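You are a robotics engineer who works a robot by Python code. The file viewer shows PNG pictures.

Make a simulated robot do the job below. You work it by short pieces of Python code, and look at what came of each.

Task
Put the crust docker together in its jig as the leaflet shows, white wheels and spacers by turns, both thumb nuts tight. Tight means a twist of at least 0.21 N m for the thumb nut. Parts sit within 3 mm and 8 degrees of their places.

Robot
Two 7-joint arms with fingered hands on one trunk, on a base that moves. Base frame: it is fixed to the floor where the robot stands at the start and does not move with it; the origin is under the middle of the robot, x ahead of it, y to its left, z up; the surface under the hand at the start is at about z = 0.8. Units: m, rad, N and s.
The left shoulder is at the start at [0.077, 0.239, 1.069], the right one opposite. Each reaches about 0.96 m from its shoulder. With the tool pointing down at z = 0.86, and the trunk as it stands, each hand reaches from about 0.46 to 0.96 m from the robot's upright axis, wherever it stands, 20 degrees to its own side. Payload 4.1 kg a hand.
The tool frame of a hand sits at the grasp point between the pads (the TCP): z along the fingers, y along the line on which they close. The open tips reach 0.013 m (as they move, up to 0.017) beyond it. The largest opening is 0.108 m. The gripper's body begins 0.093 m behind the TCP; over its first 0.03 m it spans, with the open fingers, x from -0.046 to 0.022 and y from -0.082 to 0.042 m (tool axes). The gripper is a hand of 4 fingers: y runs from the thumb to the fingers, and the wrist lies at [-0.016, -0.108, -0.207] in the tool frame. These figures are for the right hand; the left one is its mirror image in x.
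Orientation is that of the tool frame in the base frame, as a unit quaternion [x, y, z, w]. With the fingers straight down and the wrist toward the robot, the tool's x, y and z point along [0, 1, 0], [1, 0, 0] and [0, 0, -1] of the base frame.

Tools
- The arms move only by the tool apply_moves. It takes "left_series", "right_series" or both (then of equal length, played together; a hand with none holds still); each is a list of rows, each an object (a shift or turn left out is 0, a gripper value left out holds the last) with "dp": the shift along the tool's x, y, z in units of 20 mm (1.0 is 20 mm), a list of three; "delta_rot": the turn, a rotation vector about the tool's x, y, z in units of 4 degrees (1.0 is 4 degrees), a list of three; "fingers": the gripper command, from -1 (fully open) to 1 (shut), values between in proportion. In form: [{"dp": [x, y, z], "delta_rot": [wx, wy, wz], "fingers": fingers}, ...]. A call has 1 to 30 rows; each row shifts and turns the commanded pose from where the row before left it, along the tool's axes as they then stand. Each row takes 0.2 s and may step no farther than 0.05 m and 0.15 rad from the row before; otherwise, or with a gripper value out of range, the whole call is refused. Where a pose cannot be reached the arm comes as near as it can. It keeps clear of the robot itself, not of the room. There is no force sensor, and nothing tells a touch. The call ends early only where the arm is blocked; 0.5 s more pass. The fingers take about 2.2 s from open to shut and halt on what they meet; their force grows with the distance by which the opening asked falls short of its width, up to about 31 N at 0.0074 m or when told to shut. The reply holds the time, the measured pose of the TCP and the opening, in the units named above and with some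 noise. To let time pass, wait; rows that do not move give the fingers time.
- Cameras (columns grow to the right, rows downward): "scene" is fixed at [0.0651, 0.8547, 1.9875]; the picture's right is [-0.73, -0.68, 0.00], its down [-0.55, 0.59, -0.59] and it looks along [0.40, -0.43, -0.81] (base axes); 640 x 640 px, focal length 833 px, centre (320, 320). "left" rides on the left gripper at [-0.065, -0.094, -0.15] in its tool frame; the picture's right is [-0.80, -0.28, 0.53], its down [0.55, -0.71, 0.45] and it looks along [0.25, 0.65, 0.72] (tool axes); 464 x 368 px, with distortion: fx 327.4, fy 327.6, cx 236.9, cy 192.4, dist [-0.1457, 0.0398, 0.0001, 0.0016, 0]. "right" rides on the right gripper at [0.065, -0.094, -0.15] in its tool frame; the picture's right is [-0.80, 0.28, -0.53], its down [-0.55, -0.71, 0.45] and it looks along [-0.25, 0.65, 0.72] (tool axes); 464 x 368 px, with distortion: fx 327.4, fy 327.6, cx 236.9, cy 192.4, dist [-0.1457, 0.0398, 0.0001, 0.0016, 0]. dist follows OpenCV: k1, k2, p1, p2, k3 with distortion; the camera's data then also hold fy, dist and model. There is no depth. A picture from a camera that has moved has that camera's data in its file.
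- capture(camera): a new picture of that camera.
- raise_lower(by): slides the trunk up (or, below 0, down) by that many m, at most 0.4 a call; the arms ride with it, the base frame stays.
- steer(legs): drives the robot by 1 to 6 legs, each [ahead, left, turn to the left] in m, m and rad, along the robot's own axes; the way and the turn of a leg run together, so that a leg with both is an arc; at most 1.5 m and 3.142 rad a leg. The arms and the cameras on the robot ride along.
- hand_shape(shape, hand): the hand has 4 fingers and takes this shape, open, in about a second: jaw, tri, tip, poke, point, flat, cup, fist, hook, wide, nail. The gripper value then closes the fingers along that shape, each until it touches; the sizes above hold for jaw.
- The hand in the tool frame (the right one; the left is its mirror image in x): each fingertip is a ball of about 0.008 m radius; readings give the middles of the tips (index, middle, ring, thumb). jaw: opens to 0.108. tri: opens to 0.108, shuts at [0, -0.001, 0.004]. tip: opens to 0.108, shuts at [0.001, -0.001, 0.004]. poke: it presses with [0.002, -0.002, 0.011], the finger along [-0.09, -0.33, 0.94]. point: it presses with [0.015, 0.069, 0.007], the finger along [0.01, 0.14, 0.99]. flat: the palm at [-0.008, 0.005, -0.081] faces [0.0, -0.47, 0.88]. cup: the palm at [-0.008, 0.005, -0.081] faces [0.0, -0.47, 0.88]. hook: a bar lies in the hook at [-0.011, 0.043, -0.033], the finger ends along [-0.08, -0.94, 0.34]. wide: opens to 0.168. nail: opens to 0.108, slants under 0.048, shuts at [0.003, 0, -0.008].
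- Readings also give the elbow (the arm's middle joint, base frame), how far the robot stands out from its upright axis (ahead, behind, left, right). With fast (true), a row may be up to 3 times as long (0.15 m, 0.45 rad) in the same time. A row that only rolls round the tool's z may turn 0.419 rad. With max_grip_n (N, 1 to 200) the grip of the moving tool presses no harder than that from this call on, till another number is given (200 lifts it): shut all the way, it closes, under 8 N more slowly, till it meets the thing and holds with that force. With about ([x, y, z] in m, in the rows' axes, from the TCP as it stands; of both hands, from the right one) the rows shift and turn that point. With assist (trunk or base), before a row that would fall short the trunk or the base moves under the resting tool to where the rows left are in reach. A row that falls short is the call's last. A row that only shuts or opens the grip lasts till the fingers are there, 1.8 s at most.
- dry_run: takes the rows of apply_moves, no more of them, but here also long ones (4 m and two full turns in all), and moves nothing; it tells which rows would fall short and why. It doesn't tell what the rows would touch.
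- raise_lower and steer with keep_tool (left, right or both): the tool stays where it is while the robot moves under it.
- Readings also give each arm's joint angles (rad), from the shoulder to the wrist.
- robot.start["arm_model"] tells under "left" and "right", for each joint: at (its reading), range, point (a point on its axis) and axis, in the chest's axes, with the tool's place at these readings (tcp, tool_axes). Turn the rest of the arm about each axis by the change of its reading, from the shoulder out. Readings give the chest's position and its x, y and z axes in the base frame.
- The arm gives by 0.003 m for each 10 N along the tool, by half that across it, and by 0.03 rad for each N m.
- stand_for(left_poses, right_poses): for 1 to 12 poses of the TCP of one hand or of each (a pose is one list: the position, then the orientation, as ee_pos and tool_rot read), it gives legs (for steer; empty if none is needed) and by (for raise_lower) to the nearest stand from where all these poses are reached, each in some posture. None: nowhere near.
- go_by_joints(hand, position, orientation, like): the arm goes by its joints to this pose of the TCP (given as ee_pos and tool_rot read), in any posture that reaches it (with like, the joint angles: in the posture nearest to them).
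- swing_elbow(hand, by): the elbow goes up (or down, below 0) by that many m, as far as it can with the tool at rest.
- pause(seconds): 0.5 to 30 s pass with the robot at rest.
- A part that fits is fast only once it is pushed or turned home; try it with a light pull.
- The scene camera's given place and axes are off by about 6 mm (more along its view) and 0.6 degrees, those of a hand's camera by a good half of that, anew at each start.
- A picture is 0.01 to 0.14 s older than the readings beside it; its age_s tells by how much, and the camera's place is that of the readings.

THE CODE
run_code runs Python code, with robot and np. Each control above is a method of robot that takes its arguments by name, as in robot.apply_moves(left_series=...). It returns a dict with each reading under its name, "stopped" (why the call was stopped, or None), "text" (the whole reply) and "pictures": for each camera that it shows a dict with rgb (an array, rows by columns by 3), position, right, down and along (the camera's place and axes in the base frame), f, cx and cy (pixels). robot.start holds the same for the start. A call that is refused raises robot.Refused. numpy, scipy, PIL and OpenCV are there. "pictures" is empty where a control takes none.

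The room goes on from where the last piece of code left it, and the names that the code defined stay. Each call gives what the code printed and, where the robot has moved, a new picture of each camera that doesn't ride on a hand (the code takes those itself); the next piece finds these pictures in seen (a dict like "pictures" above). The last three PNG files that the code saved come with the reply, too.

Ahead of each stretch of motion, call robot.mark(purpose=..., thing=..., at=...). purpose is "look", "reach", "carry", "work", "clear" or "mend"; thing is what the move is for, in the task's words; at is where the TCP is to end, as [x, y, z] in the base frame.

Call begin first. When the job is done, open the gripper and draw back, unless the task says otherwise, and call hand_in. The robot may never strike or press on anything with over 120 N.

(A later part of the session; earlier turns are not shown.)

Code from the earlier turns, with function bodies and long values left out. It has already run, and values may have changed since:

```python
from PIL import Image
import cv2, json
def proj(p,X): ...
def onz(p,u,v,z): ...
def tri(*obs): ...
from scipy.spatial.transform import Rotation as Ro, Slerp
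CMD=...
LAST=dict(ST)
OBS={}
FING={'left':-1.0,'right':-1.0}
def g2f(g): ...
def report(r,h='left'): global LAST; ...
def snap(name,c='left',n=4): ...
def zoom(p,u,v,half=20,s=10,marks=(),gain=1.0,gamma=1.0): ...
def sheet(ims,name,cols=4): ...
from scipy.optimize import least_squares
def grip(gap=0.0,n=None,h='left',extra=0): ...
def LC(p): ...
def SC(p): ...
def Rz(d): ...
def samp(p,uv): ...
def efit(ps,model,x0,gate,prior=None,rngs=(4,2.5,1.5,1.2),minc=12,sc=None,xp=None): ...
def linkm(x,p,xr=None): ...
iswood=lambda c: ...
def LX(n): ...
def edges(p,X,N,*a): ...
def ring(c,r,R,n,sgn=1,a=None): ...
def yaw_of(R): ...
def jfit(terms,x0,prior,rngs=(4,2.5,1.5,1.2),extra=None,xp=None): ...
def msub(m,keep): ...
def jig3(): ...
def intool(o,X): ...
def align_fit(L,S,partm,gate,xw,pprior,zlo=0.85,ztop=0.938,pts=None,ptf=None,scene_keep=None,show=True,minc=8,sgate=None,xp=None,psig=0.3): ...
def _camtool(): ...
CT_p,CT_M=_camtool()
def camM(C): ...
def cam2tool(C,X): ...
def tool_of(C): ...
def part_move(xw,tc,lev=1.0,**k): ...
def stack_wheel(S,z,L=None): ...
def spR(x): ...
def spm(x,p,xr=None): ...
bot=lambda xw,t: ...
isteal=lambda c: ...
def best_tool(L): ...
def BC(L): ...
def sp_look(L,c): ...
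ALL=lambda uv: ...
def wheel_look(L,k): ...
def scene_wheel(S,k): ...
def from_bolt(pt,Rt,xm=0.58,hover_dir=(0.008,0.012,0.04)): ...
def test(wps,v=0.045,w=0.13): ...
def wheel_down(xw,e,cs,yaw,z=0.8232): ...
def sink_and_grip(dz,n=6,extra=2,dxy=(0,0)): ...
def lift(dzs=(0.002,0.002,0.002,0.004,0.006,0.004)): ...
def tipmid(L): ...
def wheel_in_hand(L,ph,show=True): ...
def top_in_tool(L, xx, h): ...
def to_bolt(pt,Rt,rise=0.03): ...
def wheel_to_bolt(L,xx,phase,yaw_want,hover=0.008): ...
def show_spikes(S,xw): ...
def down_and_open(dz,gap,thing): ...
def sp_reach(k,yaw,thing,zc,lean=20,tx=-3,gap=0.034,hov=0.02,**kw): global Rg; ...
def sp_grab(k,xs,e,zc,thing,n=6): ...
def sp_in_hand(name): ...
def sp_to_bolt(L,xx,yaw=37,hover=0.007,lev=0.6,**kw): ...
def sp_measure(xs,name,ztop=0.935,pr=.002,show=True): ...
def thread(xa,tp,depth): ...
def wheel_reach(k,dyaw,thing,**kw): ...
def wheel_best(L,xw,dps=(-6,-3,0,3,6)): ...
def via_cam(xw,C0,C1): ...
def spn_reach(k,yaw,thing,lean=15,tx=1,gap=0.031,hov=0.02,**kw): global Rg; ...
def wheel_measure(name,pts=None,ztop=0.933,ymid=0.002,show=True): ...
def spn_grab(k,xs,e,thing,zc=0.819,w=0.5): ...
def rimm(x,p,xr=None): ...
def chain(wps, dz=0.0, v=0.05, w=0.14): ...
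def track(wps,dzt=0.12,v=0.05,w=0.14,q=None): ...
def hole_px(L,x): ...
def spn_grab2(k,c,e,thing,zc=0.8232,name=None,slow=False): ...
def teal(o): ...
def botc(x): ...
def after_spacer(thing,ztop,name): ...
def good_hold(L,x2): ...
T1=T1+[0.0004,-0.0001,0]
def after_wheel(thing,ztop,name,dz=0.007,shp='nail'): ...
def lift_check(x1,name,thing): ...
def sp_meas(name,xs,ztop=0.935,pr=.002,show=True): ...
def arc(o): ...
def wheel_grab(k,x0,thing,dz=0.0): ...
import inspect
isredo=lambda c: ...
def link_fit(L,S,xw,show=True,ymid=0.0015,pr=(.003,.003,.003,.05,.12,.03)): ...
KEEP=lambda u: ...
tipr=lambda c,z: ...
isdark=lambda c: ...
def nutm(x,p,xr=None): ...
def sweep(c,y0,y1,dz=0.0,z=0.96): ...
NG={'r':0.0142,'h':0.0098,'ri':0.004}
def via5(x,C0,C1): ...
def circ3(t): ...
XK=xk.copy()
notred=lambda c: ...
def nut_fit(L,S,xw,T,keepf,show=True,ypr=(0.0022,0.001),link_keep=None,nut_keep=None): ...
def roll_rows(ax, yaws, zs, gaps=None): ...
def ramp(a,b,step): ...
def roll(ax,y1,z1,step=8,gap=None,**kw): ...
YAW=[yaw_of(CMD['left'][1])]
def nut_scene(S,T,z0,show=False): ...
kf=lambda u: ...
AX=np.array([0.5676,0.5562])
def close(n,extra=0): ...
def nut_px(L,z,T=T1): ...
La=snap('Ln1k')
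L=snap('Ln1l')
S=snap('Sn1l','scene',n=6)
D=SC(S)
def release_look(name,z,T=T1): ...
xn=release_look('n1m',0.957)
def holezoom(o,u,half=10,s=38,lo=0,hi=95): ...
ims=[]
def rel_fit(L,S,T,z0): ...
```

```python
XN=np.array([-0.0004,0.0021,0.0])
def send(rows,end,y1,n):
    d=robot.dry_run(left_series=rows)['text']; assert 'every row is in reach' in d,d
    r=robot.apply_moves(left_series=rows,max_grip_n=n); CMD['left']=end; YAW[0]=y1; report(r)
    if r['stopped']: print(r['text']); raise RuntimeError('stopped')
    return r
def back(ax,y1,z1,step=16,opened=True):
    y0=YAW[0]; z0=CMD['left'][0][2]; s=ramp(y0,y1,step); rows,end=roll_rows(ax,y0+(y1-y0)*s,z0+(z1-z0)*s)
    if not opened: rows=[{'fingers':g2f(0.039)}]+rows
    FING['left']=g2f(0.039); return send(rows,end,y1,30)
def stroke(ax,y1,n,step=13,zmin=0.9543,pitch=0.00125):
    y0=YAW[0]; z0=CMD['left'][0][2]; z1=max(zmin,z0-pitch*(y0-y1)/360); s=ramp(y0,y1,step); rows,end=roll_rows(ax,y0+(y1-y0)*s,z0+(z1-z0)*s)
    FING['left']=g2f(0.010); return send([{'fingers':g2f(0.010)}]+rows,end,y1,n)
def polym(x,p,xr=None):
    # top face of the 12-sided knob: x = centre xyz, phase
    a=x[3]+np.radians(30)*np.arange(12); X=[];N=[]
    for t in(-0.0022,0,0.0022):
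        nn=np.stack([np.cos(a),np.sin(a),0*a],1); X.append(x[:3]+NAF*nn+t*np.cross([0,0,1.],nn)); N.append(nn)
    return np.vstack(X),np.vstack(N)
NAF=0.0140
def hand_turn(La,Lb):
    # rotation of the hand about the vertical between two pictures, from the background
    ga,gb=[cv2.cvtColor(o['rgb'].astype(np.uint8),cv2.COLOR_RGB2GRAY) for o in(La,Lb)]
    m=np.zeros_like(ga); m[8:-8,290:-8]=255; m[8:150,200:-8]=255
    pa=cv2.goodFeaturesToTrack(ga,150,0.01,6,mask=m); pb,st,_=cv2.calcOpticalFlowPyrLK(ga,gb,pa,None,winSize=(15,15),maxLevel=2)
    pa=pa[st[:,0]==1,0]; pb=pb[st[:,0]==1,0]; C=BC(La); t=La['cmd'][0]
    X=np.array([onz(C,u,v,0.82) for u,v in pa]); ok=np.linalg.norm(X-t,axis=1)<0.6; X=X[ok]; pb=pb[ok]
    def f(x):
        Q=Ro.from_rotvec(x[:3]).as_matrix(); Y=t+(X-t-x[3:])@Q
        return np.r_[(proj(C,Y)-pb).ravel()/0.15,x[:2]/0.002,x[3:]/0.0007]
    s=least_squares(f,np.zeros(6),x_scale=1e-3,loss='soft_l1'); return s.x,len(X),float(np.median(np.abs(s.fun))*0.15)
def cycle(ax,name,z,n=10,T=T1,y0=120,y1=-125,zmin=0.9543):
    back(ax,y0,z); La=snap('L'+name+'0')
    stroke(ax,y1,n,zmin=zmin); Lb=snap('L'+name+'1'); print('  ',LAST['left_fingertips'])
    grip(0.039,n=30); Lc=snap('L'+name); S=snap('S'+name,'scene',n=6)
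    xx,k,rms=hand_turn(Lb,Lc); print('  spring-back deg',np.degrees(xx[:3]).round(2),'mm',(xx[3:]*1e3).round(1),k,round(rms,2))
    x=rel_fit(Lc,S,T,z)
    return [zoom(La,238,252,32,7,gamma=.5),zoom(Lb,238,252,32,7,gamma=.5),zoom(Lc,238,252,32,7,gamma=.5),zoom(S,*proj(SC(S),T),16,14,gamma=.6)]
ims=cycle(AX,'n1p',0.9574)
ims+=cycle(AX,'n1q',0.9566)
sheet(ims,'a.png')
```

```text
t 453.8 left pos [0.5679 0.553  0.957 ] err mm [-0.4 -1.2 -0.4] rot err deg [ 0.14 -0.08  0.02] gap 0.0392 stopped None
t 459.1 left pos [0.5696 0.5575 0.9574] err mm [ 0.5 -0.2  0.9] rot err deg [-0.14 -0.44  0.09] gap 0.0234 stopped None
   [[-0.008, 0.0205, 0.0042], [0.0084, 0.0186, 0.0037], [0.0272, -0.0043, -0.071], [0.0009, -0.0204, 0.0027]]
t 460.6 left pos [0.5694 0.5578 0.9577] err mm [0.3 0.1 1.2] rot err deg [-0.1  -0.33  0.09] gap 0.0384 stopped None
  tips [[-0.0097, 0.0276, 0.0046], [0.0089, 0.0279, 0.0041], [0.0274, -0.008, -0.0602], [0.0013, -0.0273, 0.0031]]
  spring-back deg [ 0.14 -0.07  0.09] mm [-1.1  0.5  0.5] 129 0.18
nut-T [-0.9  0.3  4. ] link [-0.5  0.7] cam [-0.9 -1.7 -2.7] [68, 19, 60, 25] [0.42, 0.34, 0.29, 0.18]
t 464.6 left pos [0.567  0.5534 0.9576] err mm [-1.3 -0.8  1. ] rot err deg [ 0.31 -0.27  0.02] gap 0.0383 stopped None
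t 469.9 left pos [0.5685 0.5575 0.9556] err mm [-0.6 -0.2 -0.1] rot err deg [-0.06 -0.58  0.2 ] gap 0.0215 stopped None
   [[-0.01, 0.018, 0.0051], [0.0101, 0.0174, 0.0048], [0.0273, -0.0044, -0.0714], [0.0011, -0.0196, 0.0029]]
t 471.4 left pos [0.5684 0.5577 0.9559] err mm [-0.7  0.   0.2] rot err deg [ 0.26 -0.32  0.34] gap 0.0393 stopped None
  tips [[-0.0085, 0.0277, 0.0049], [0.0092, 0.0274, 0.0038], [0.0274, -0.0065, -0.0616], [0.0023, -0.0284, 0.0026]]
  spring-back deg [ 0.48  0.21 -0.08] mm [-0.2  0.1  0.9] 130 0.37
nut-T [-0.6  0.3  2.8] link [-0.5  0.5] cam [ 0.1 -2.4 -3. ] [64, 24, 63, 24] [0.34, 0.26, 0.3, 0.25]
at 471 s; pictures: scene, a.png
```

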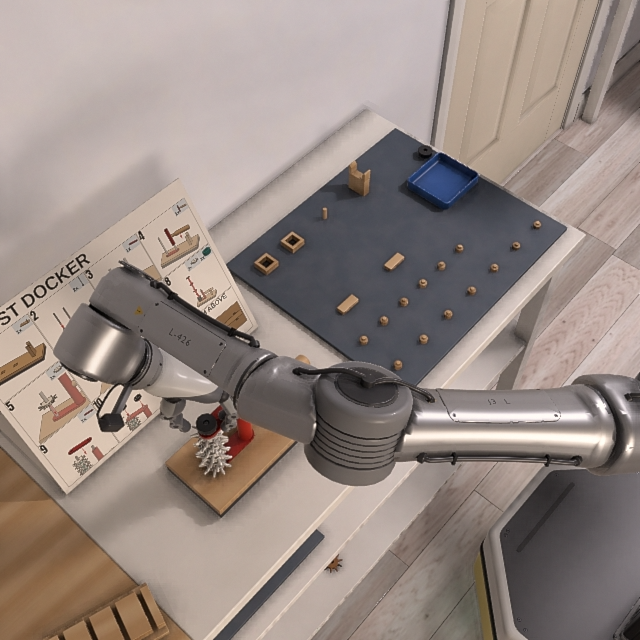

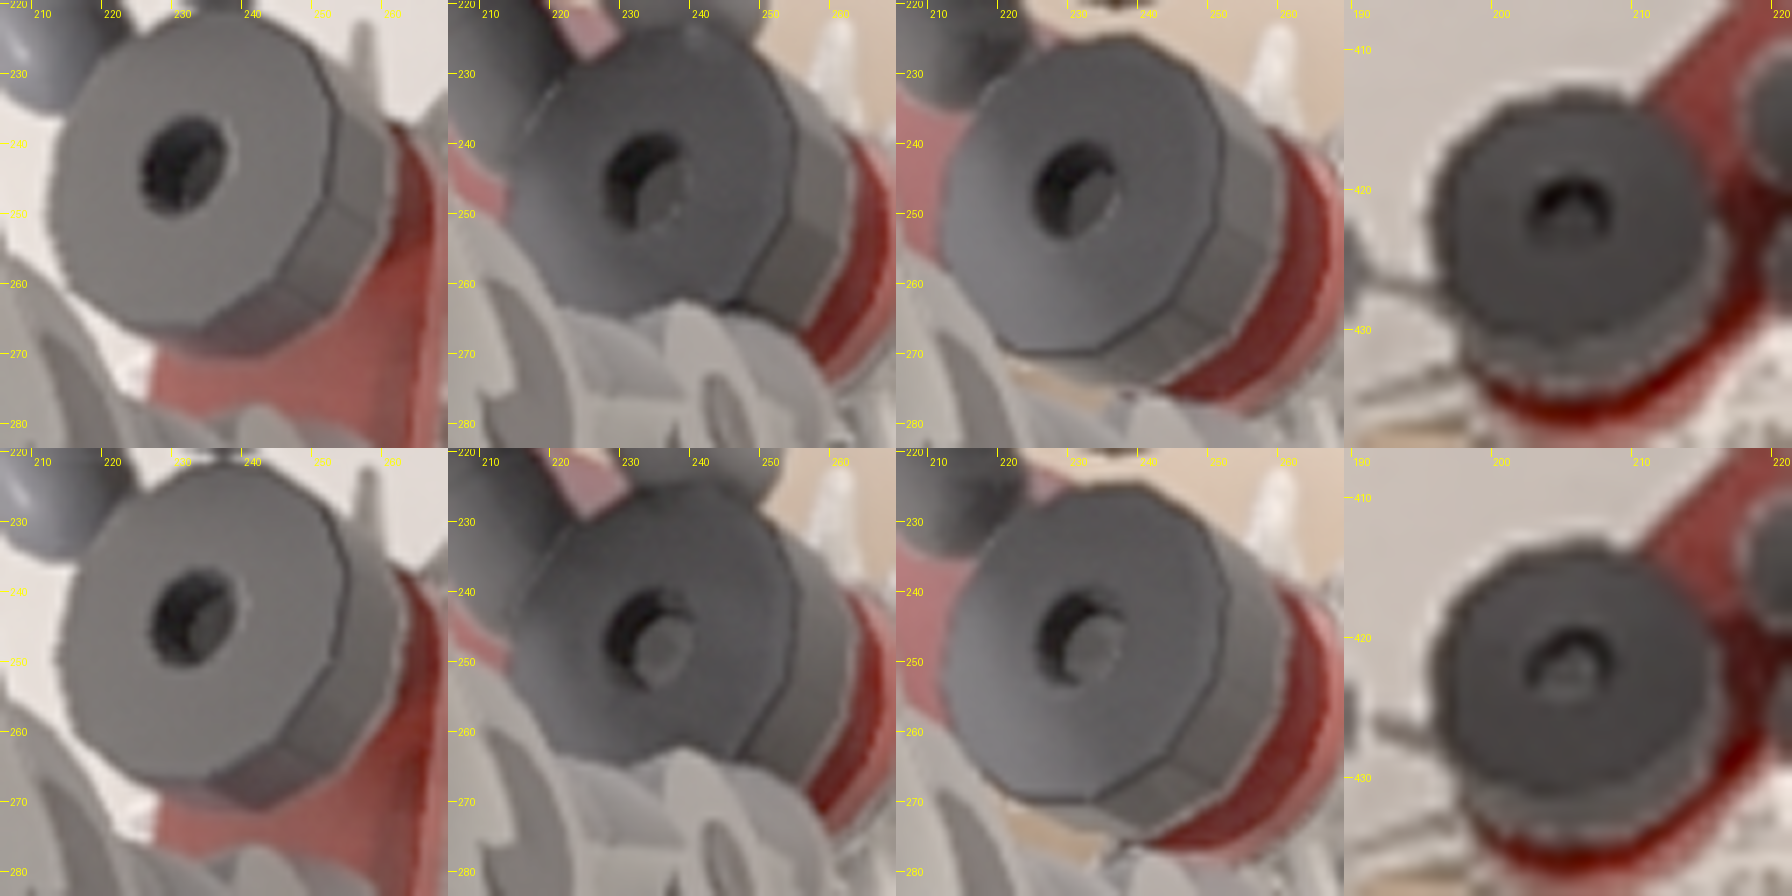

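```python
src=inspect.getsource(cycle).replace("    x=rel_fit(Lc,S,T,z)\n","    x=rel_fit(Lc,S,T,z); cycle.z=x[2]; cycle.sb=np.degrees(xx[2])\n"); exec(src); CYCLE_SRC=src
ims=cycle(AX,'n1r',0.9557); z1_=cycle.z
if abs(cycle.sb)<0.2 and z1_<0.9571: ims+=cycle(AX,'n1s',0.9549)
sheet(ims,'a.png')
```

```text
t 475.3 left pos [0.5666 0.5542 0.9567] err mm [-1.7  0.   1. ] rot err deg [ 0.01 -0.47  0.27] gap 0.0393 stopped None
t 480.8 left pos [0.5679 0.5571 0.9559] err mm [-1.2 -0.6  1.1] rot err deg [ 0.01 -0.36  0.45] gap 0.0208 stopped None
   [[-0.0092, 0.0177, 0.0047], [0.0083, 0.0169, 0.004], [0.0275, -0.004, -0.0704], [0.0016, -0.0204, 0.0026]]
t 482.3 left pos [0.5679 0.5571 0.9563] err mm [-1.2 -0.6  1.5] rot err deg [ 0.15 -0.29  0.56] gap 0.0384 stopped None
  tips [[-0.0086, 0.0274, 0.0053], [0.0089, 0.0273, 0.0036], [0.0274, -0.0079, -0.0603], [0.0023, -0.0283, 0.0027]]
  spring-back deg [0.27 0.18 0.05] mm [-0.5  0.2 -0.4] 148 0.16
nut-T [-0.8  0.5  2.2] link [-0.3  0.6] cam [-0.5 -2.  -2.6] [60, 19, 63, 24] [0.36, 0.18, 0.44, 0.27]
t 486.1 left pos [0.5676 0.5529 0.9574] err mm [-0.7 -1.3  2.5] rot err deg [-0.22 -0.06  0.13] gap 0.0384 stopped None
t 491.4 left pos [0.5675 0.5579 0.955 ] err mm [-1.6  0.2  0.7] rot err deg [-0.14 -0.44  0.56] gap 0.0224 stopped None
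   [[-0.0106, 0.0188, 0.005], [0.0089, 0.0183, 0.0029], [0.0267, -0.004, -0.0713], [0.0014, -0.0192, 0.0024]]
t 493.0 left pos [0.5672 0.5581 0.9552] err mm [-1.9  0.4  0.9] rot err deg [-0.03 -0.11  0.09] gap 0.0394 stopped None
  tips [[-0.0103, 0.0266, 0.0042], [0.0093, 0.0268, 0.004], [0.0266, -0.0076, -0.0596], [0.0015, -0.028, 0.0027]]
  spring-back deg [ 0.21  0.37 -0.56] mm [-0.1 -0.2 -0.7] 145 0.18
nut-T [-0.9  0.6  2.1] link [-0.4  1. ] cam [-0.3 -0.9 -0.4] [65, 21, 60, 28] [0.29, 0.38, 0.38, 0.23]
at 493 s; pictures: scene, a.png
```

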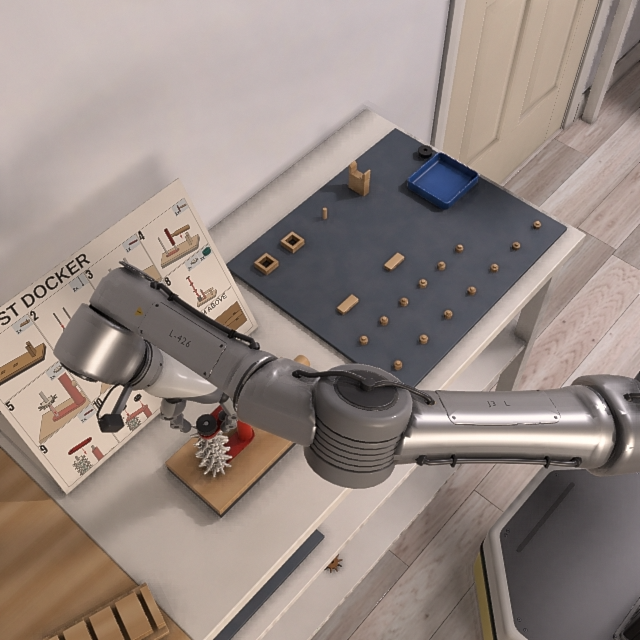

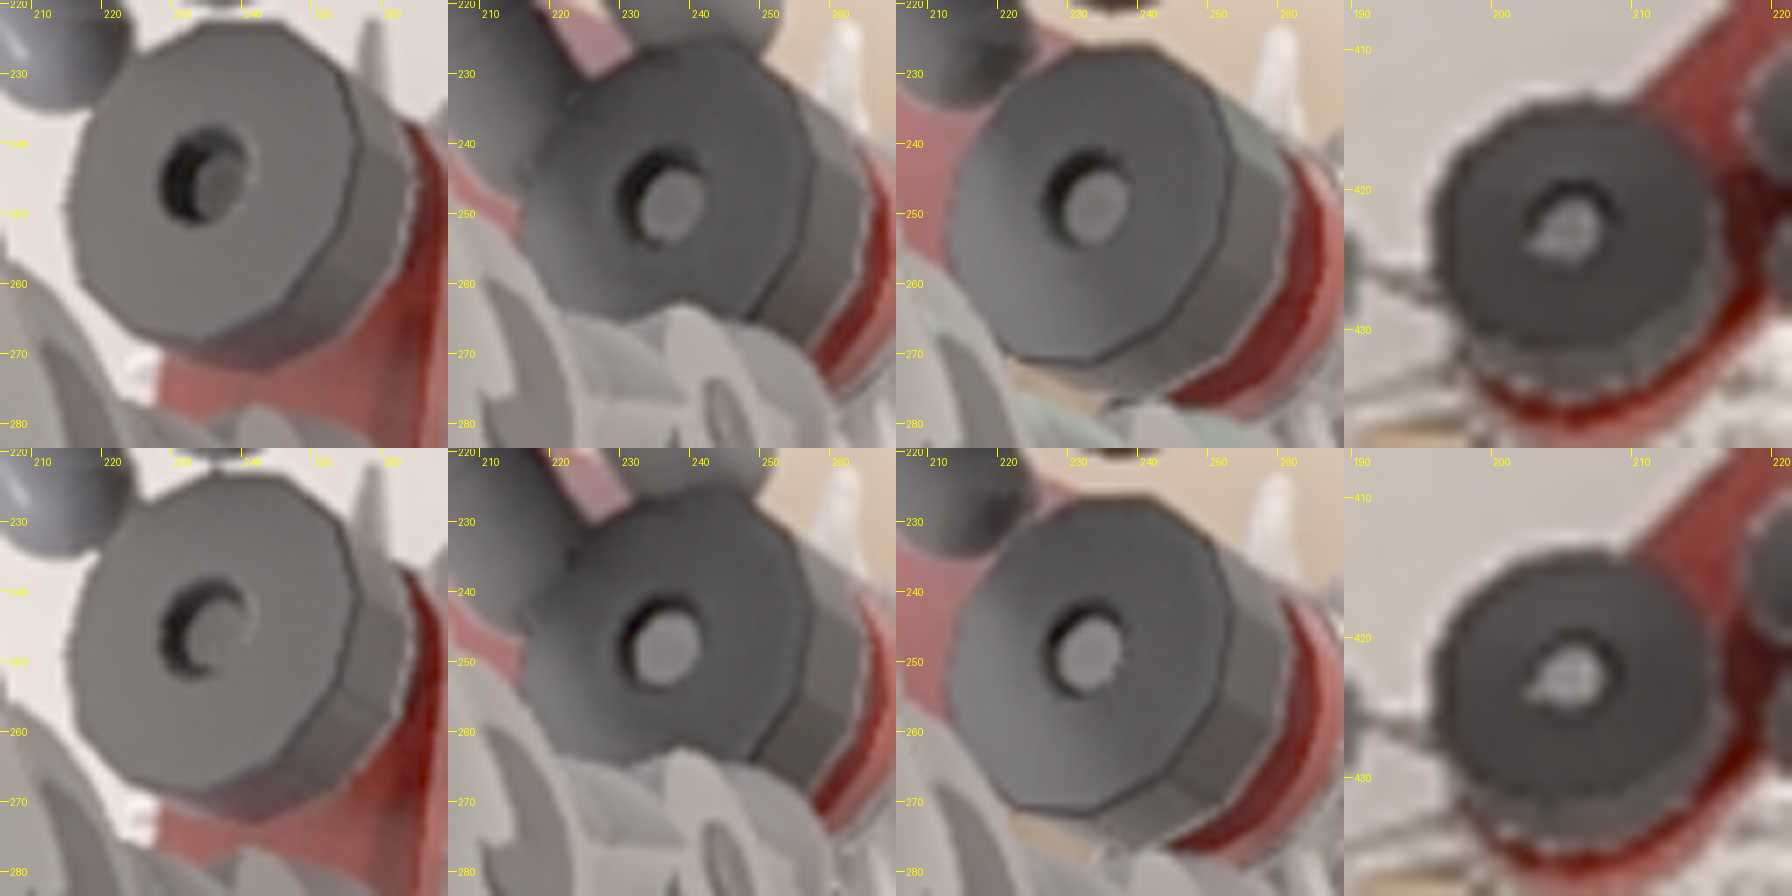

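```python
def polys(x,p,xr=None):
    a=x[3]+np.radians(30)*np.arange(12); X=[];N=[]; nn=np.stack([np.cos(a),np.sin(a),0*a],1)
    ar=(x if xr is None else xr)[3]+np.radians(30)*np.arange(12); nr=np.stack([np.cos(ar),np.sin(ar),0*ar],1)
    vis=((p['position']-(x[:3]+x[4]*nr))*nr).sum(1)>0
    for t in(-0.0027,-0.001,0.001,0.0027):
        X.append(x[:3]+x[4]*nn+t*np.cross([0,0,1.],nn)-np.outer(vis,[0,0,NG['h']])); N.append(nn)
    h=ring(x[:3],0.004,np.eye(3),16,-1)
    return np.vstack(X+[h[0]]),np.vstack(N+[h[1]])
knob=lambda c:(c.max(-1)<150)&(c[...,0]<1.3*c[...,1])
def phase(L,z,T=T1,show=None):
    C=BC(L); edges.inner=True; x0=efit([C],nutm,np.r_[T[:2],z,0,0],knob,prior=[.003,.003,1e-6,1e-4,1e-4],rngs=(4,3,2,1.2),minc=6); out=[]
    for ph in range(0,30,5):
        x=efit([C],polys,np.r_[x0[:3],np.radians(ph),0.014],knob,prior=[.001,.001,1e-6,.3,.0004],rngs=(1.5,1.2),minc=6)
        i,uv,nn=efit.E[0]; r=((proj(C,polys(x,C)[0][i])-uv)*nn).sum(1); out.append((np.mean(np.minimum(r**2,0.5)),x))
    out.sort(key=lambda a:a[0]); x=out[0][1]; yw=yaw_of(best_tool(L)[1])
    if show is not None: show.append(zoom(L,238,250,30,7,gamma=.5,marks=[proj(C,polys(x,C)[0])]))
    return round((np.degrees(x[3])-yw)%30,1),round(np.degrees(x[3])%30,1),round(x[4]*1e3,2),round(out[0][0]**.5,2)
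ims=[]
for nm,z in(('n1p',.959),('n1q',.958),('n1r',.957),('n1s',.9565)):
    print(nm,[phase(OBS['L'+nm+s],z,show=ims) for s in('0','1','')])
sheet(ims,'a.png',cols=3)
```

```text
n1p [(np.float64(28.6), np.float64(28.7), np.float64(14.37), np.float64(0.41)), (np.float64(15.5), np.float64(10.5), np.float64(14.35), np.float64(0.46)), (np.float64(4.6), np.float64(29.6), np.float64(14.21), np.float64(0.43))]
n1q [(np.float64(24.4), np.float64(24.4), np.float64(14.35), np.float64(0.38)), (np.float64(12.0), np.float64(7.2), np.float64(14.25), np.float64(0.43)), (np.float64(29.1), np.float64(24.4), np.float64(14.24), np.float64(0.41))]
n1r [(np.float64(27.9), np.float64(28.2), np.float64(14.58), np.float64(0.39)), (np.float64(29.5), np.float64(25.0), np.float64(14.36), np.float64(0.45)), (np.float64(28.2), np.float64(23.7), np.float64(14.3), np.float64(0.44))]
n1s [(np.float64(25.6), np.float64(25.8), np.float64(14.49), np.float64(0.41)), (np.float64(28.7), np.float64(24.3), np.float64(14.32), np.float64(0.41)), (np.float64(14.3), np.float64(9.3), np.float64(14.06), np.float64(0.44))]
at 493 s; pictures: a.png
```

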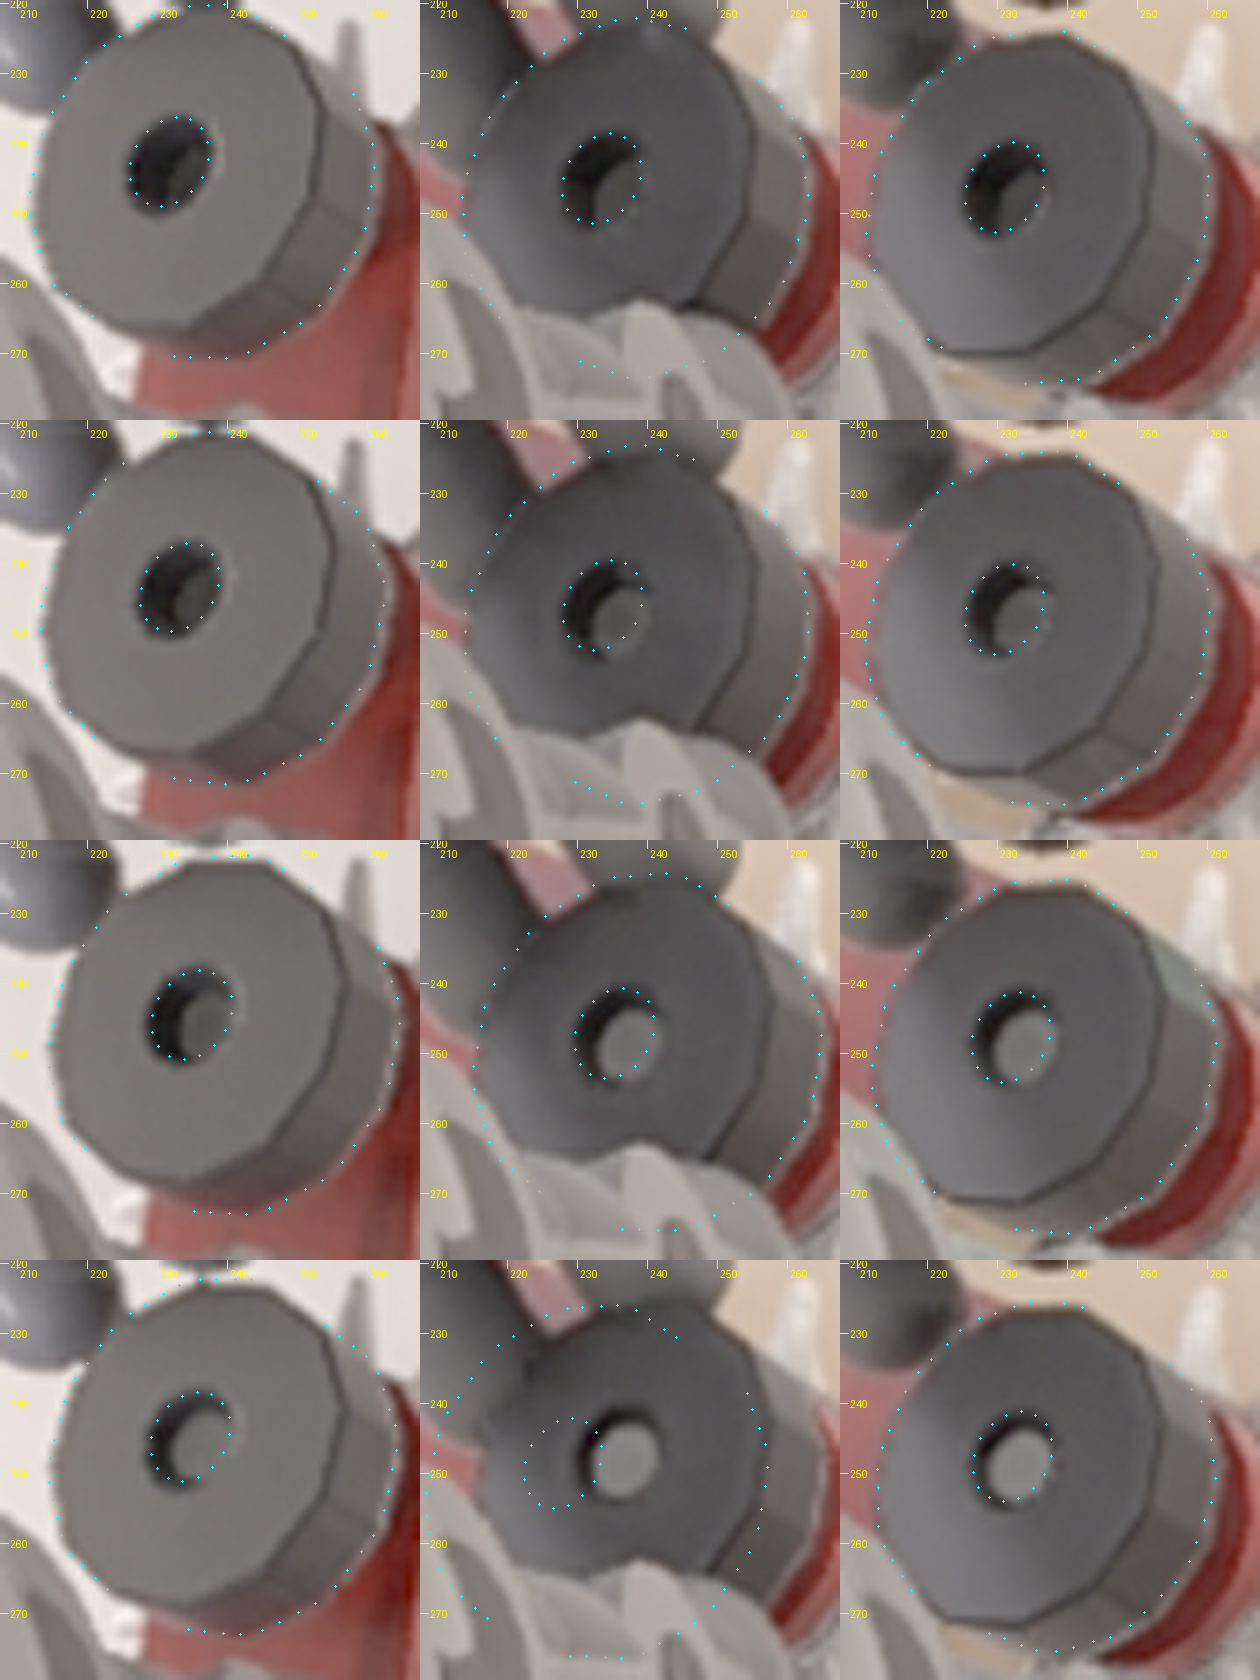

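```python
def unwarp(L,c,z,half=0.018,res=0.0001,hand=True):
    # the plane z seen from above, in the hand's axes or the base's
    C=BC(L); g=np.arange(-half,half,res); A,B=np.meshgrid(g,g); R=Rz(yaw_of(best_tool(L)[1])) if hand else np.eye(3)
    X=np.r_[c[:2],z]+np.stack([-B,-A,0*A],-1)@R.T; uv=proj(C,X.reshape(-1,3)).reshape(*A.shape,2).astype(np.float32)
    return cv2.remap(L['rgb'].astype(np.float32),uv[...,0],uv[...,1],cv2.INTER_CUBIC)
def hole_c(L,z,T=T1):
    C=BC(L); u0=np.array([233.,247.]); g=L['rgb'].astype(float).mean(-1); w=g[238:256,224:242]; k=np.unravel_index(cv2.GaussianBlur(w,(0,0),1.2).argmin(),w.shape); u0=np.array([224+k[1]+3.5,238+k[0]+2.3])
    edges.inner=True
    x=efit([C],nutm,np.r_[onz(C,*u0,z),0,0],knob,prior=[.003,.003,1e-6,1e-4,1e-4],rngs=(2.5,2,1.2),minc=6); return x
def crescent(L,z):
    C=BC(L); x=hole_c(L,z); u=proj(C,x[:3]); d=proj(C,x[:3]-[0,0,0.001])-u; k=np.linalg.norm(d); d/=k
    s=np.arange(-9,6,0.1); pr=samp(L,(u+s[:,None]*d)[None])[0].mean(-1); i=pr.argmin(); lo=pr[i]
    a=i; 
    while a>0 and pr[a]<(lo+pr[:5].mean())/2: a-=1
    hi=pr[i:i+55].max(); b=i
    while pr[b]<(lo+hi)/2: b+=1
    return round((s[b]-s[a])/k,2),u.round(1)
ims=[]
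for nm,z in(('n1m',.96),('n1p',.959),('n1q',.958),('n1r',.957),('n1s',.9565)):
    L=OBS['L'+nm]; print(nm,crescent(L,z)); x=hole_c(L,z); w=unwarp(L,x,z); ims.append(Image.fromarray((255*np.clip(w/170,0,1)**0.8).astype(np.uint8)))
sheet(ims,'a.png',cols=5)
```

```text
n1m (np.float64(6.09), array([231.4, 246.4]))
n1p (np.float64(5.63), array([231.3, 246.4]))
n1q (np.float64(4.72), array([231.1, 246.9]))
n1r (np.float64(3.8), array([232.2, 247.8]))
n1s (np.float64(2.93), array([231.9, 247.9]))
at 493 s; pictures: a.png
```

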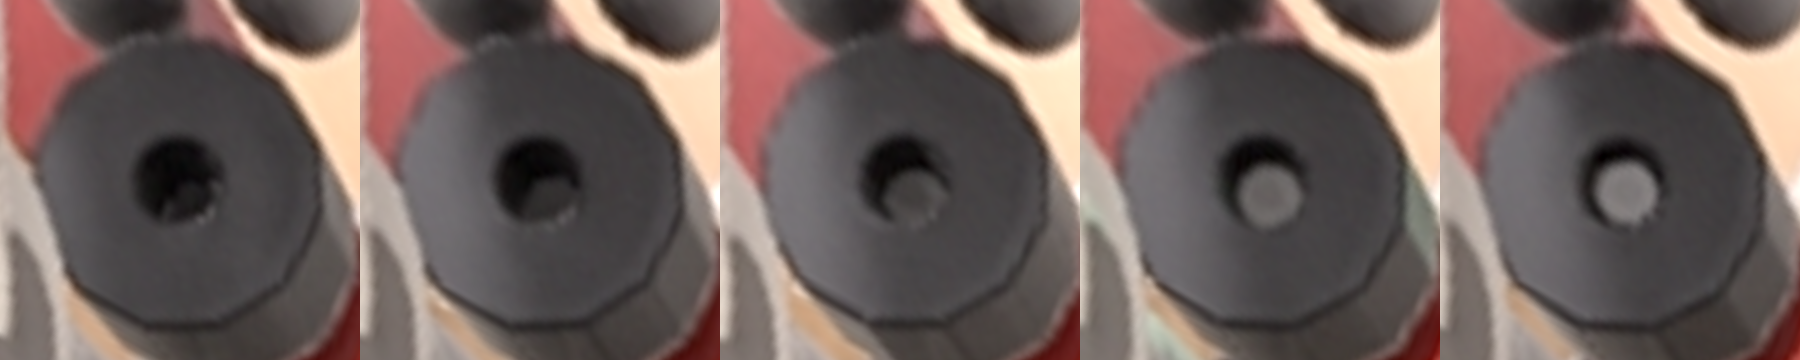

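```python
def jigpose(S):
    D=SC(S); edges.inner=True; X,N,T_=jig3(); c=np.array([0.569,0.52,0.8254])
    def m(x,p,xr=None):
        R=Rz(np.degrees(x[2])); return (X-c)@R.T+c+np.r_[x[:2],0],N@R.T,T_@R.T
    x=efit([D],m,np.zeros(3),iswood,prior=[.02,.02,.2],rngs=(4,2,1.2),minc=10); return (x[:2]*1e3).round(1),round(np.degrees(x[2]),2),efit.n
print(jigpose(OBS['Sn1a']),jigpose(OBS['Sn1s']))
ims=cycle(AX,'n1t',0.9543,n=6,zmin=0.9540)
print(crescent(OBS['Ln1t'],0.9556),jigpose(OBS['Sn1t']))
sheet(ims,'a.png')
```

```text
(array([-0.5,  2.8]), np.float64(0.1), [80]) (array([1.9, 1.9]), np.float64(2.15), [57])
t 496.9 left pos [0.5657 0.5534 0.9569] err mm [-2.6 -0.8  2.6] rot err deg [ 0.06 -0.22  0.27] gap 0.0394 stopped None
t 502.2 left pos [0.5671 0.5574 0.9561] err mm [-2.  -0.3  2.1] rot err deg [-0.21 -0.66  0.31] gap 0.023 stopped None
   [[-0.0098, 0.0195, 0.0046], [0.0082, 0.0165, 0.0043], [0.0268, -0.005, -0.0698], [0.0008, -0.0203, 0.003]]
t 503.5 left pos [0.5667 0.5578 0.9568] err mm [-2.4  0.1  2.8] rot err deg [-0.03 -0.47  0.2 ] gap 0.0387 stopped None
  tips [[-0.0102, 0.0269, 0.0048], [0.0093, 0.0277, 0.0038], [0.0264, -0.0069, -0.0623], [0.0017, -0.0283, 0.0036]]
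  spring-back deg [ 0.2   0.44 -0.07] mm [-0.9  0.1 -2.4] 146 0.26
nut-T [-1.1  0.6  1.1] link [-0.6  1.1] cam [-0.5 -1.8 -1.7] [64, 18, 60, 27] [0.38, 0.4, 0.48, 0.37]
(np.float64(2.86), array([234.6, 246.2])) (array([1.8, 1.8]), np.float64(2.04), [57])
at 504 s; pictures: scene, a.png
```

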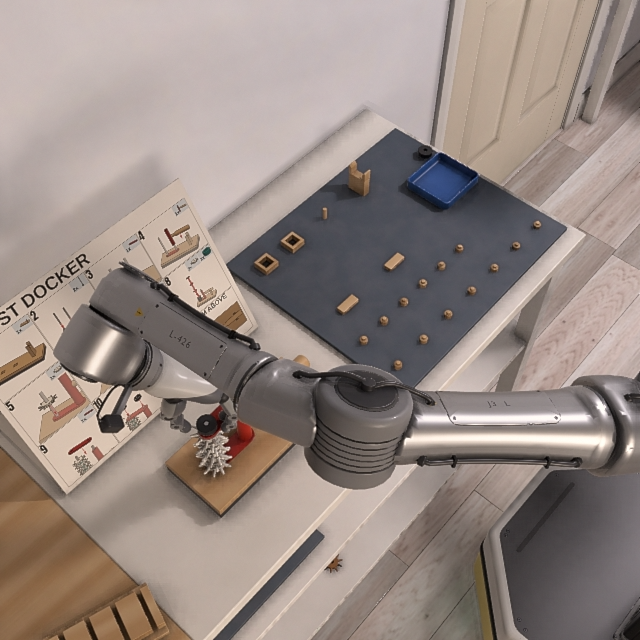

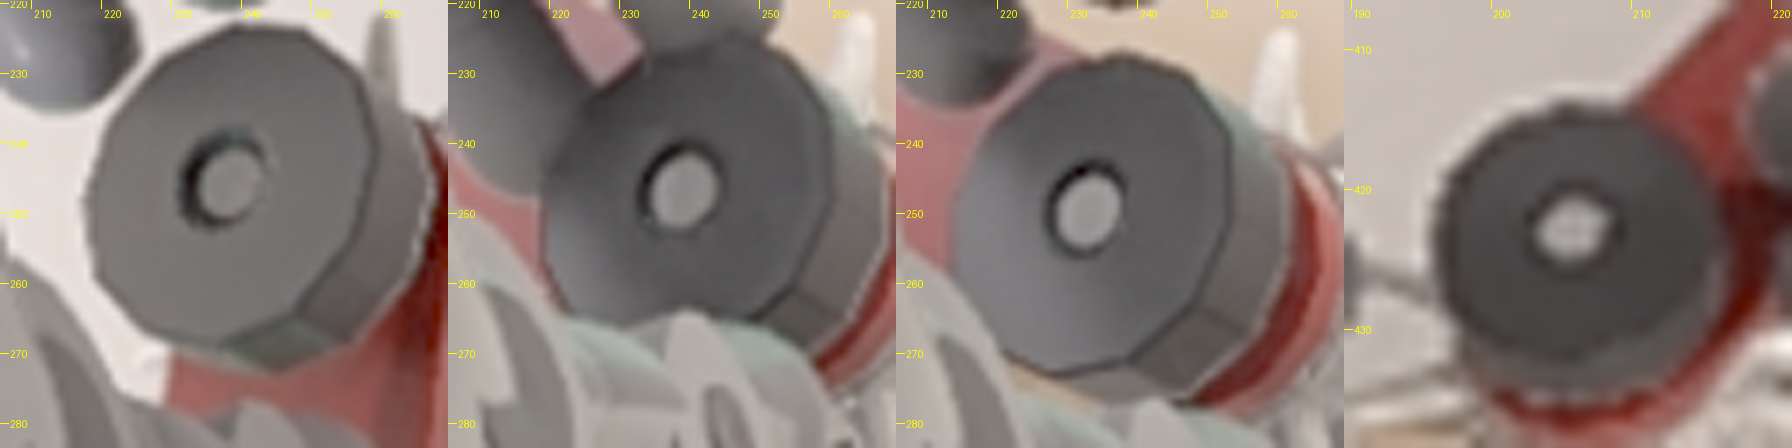

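```python
def hole_c(L,z,T=T1,u0=None):
    C=BC(L); best=None; edges.inner=True
    for u0 in ([u0] if u0 is not None else [(231,246),(234,248),(237,246),(233,250),(234,243),(230,243)]):
        x=efit([C],nutm,np.r_[onz(C,*u0,z),0,0],knob,prior=[.003,.003,1e-6,1e-4,1e-4],rngs=(2.5,2,1.2),minc=6); sc_=efit.n[0]/(efit.rms+.3)
        if best is None or sc_>best[0]: best=(sc_,x)
    return best[1]
ims=[]
for nm,z in(('n1r',.957),('n1s',.9565),('n1t',.9556)):
    L=OBS['L'+nm]; print(nm,crescent(L,z)); x=hole_c(L,z); w=unwarp(L,x,z,res=0.00007); ims.append(Image.fromarray((255*np.clip(w/170,0,1)**0.8).astype(np.uint8)))
sheet(ims,'a.png',cols=5)
A,B=OBS['Sn1a'],OBS['Sn1t']
df={'rgb':np.clip(128+3*(B['rgb'].astype(float)-A['rgb'].astype(float)),0,255).astype(np.uint8)}
sheet([zoom(o,235,460,75,4) for o in(A,B,df)],'b.png')
```

```text
n1r (np.float64(3.71), array([232.3, 247.4]))
n1s (np.float64(2.83), array([231.8, 247.9]))
n1t (np.float64(2.48), array([232.5, 248.9]))
at 504 s; pictures: a.png, b.png
```

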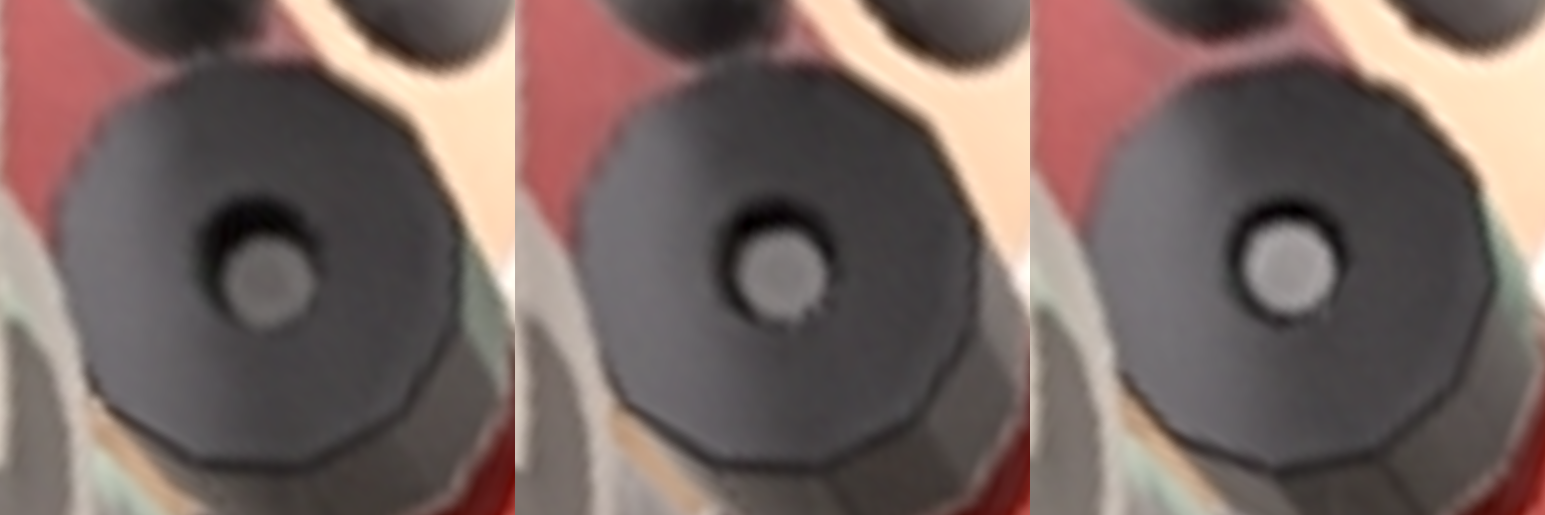

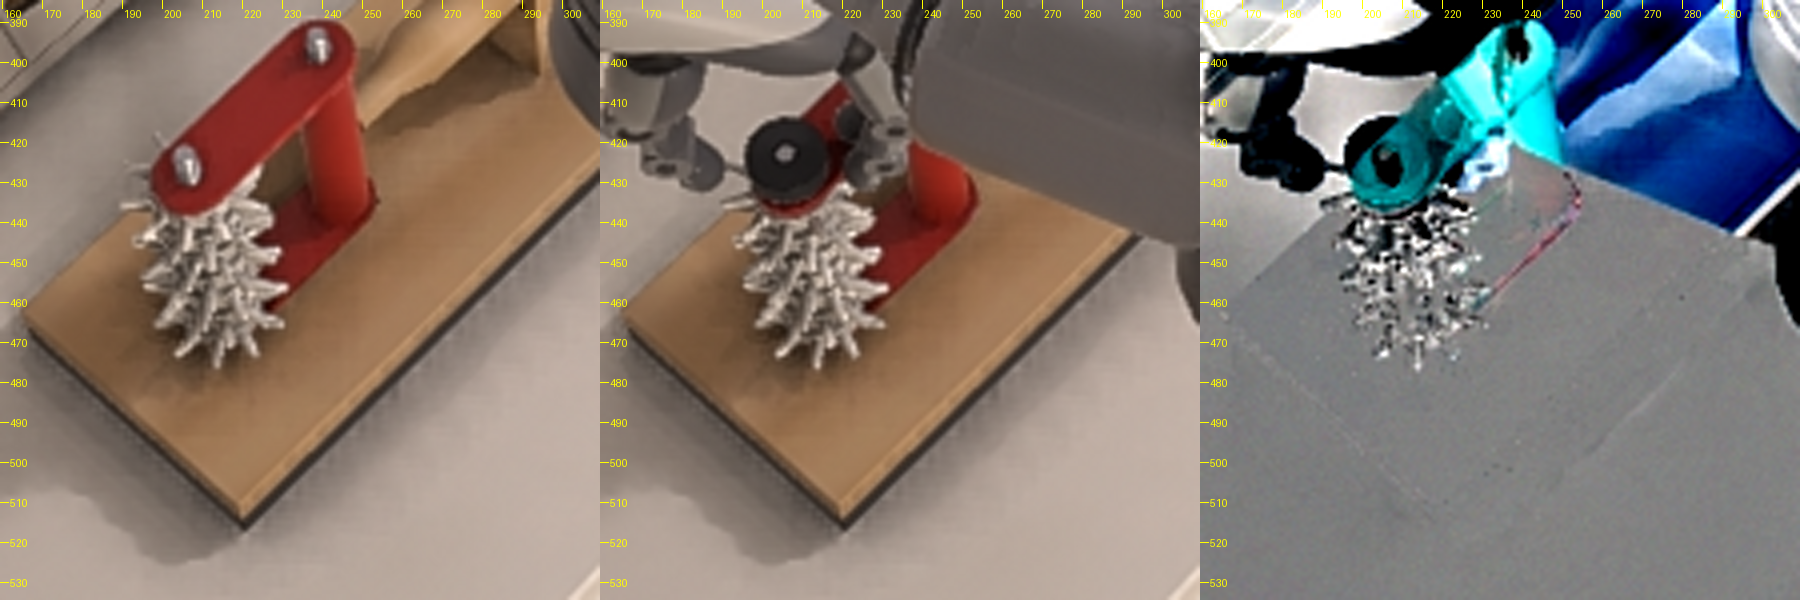

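```python
def facet(L,z,T=T1,ims=None,rng_=(-125,-5)):
    # angle (hand frame, mod 30) of the knob's flats, from the dark line at the near top edge
    C=BC(L); x=hole_c(L,z,T); yw=yaw_of(best_tool(L)[1]); v=C['position']-x[:3]; a0=np.degrees(np.arctan2(v[1],v[0]))
    th=a0+np.arange(rng_[0],rng_[1],1.5); rr=np.arange(0.0125,0.0162,0.00005)
    X=x[:3]+rr[None,:,None]*np.stack([np.cos(np.radians(th)),np.sin(np.radians(th)),0*th],1)[:,None]
    P=samp(L,proj(C,X)).mean(-1); from scipy.ndimage import gaussian_filter1d as g1
    R2=g1(P,5,axis=1,order=2); k=R2[:,8:-8].argmax(1)+8; r=rr[k]*1e3; w=R2[np.arange(len(k)),k]; w=np.clip(w/np.median(w),0,1.5)
    best=None; t=np.radians(th-a0)
    for ph in np.arange(0,30,0.5):
        m=14.0/np.cos(np.radians((th-ph+15)%30-15)); A=np.stack([np.ones_like(t),np.cos(t),np.sin(t)],1); ww=w.copy()
        for it in range(3):
            c=np.linalg.lstsq(A*ww[:,None],(r-m)*ww,rcond=None)[0]; e=r-m-A@c; ww=w/np.sqrt(1+(e/0.15)**2)
        cost=np.sum(w*np.minimum(e**2,0.09))/w.sum()
        if best is None or cost<best[0]: best=(cost,ph,m+A@c)
    if ims is not None:
        mk=proj(C,x[:3]+best[2][:,None]*1e-3*np.stack([np.cos(np.radians(th)),np.sin(np.radians(th)),0*th],1))[::3]
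        ims.append(zoom(L,238,250,30,7,gamma=.5,marks=[mk]))
    return round(float((best[1]-yw)%30),1),float(best[1]),round(float(best[0]**.5),3)
ims=[]
for nm,z in(('n1q',.958),('n1r',.957),('n1s',.9565),('n1t',.9556)):
    print(nm,[facet(OBS['L'+nm+s],z,ims=ims,rng_=(-20,95)) for s in('0','1','')])
sheet(ims,'a.png',cols=3)
```

```text
n1q [(24.0, 24.0, 0.146), (26.3, 21.5, 0.156), (28.2, 23.5, 0.149)]
n1r [(21.2, 21.5, 0.14), (23.1, 18.5, 0.175), (25.5, 21.0, 0.152)]
n1s [(20.8, 21.0, 0.138), (23.4, 19.0, 0.153), (24.9, 20.0, 0.139)]
n1t [(21.8, 22.0, 0.132), (5.7, 1.0, 0.132), (7.8, 3.0, 0.116)]
at 504 s; pictures: a.png
```

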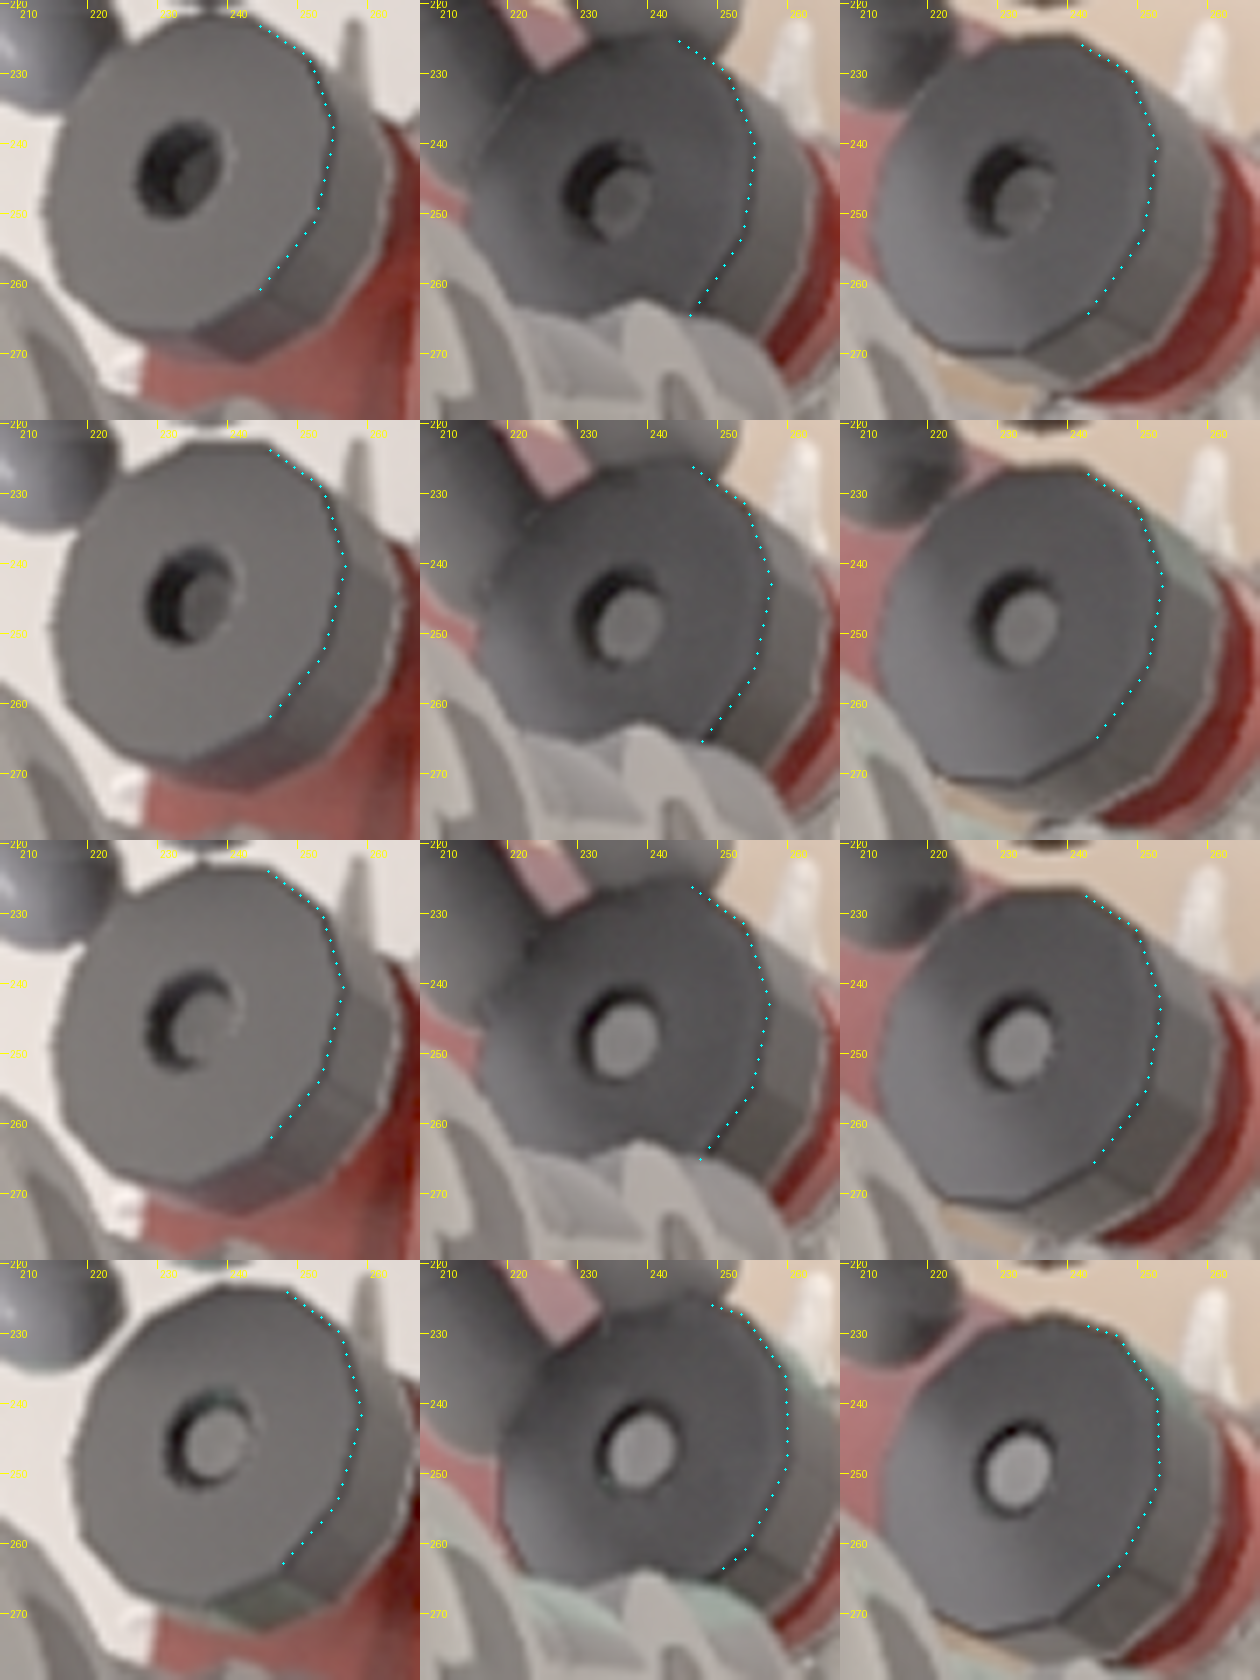

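```python
def CC(L):
    p,R=L['cmd']; q=dict(LC(L)); q['position']=p+R@CT_p; q['right'],q['down'],q['along']=(R@CT_M).T; return q
def upx(L,z,T=T1): return proj(BC(L),hole_c(L,z,T)[:3])
prev='n1m'
for nm,z in(('n1p',.959),('n1q',.958),('n1r',.957),('n1s',.9565),('n1t',.9556)):
    a,b,g=OBS['L'+nm+'0'],OBS['L'+nm],OBS['L'+nm+'1']; ua,ub,ug=upx(a,z),upx(b,z),upx(g,z)
    X,res=tri((CC(a),*ua),(CC(OBS['L'+prev]),*upx(OBS['L'+prev],z))); prev=nm
    print(nm,ua.round(1),ug.round(1),ub.round(1),'nut in cmd frame',X.round(4),res,'errs',[((best_tool(o)[0]-o['cmd'][0])*1e3).round(1) for o in(a,b)])
print(AX)
```

```text
n1p [231.7 242.3] [233.7 245.1] [231.5 246.2] nut in cmd frame [0.5681 0.5571 0.9607] [0.0, 0.0] errs [array([-0.5, -0.3, -0.4]), array([-0.2, -0.1,  0.4])]
n1q [233.4 243.1] [233.6 246.2] [231.  246.9] nut in cmd frame [0.5686 0.557  0.959 ] [0.0001, 0.0001] errs [array([-0.9, -0.5,  0.5]), array([-0.8, -0.1,  0.3])]
n1r [234.7 243.9] [235.4 247.1] [232.3 247.4] nut in cmd frame [0.5687 0.5566 0.9573] [0.0005, 0.0005] errs [array([-1.6, -0.3,  0.6]), array([-1. , -0.4,  1.3])]
n1s [234.6 244.3] [235.3 247.1] [231.8 247.9] nut in cmd frame [0.5689 0.5567 0.9558] [0.0001, 0.0001] errs [array([-0.9, -0.6,  1.5]), array([-1.1,  0.3,  1. ])]
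n1t [236.6 245.4] [238.7 245.5] [232.5 248.9] nut in cmd frame [0.5694 0.5562 0.9544] [0.0003, 0.0003] errs [array([-1.9, -0.6,  2. ]), array([-1.6,  0.3,  1.7])]
[0.5676 0.5562]
at 504 s; pictures: none, as the robot has not moved
```

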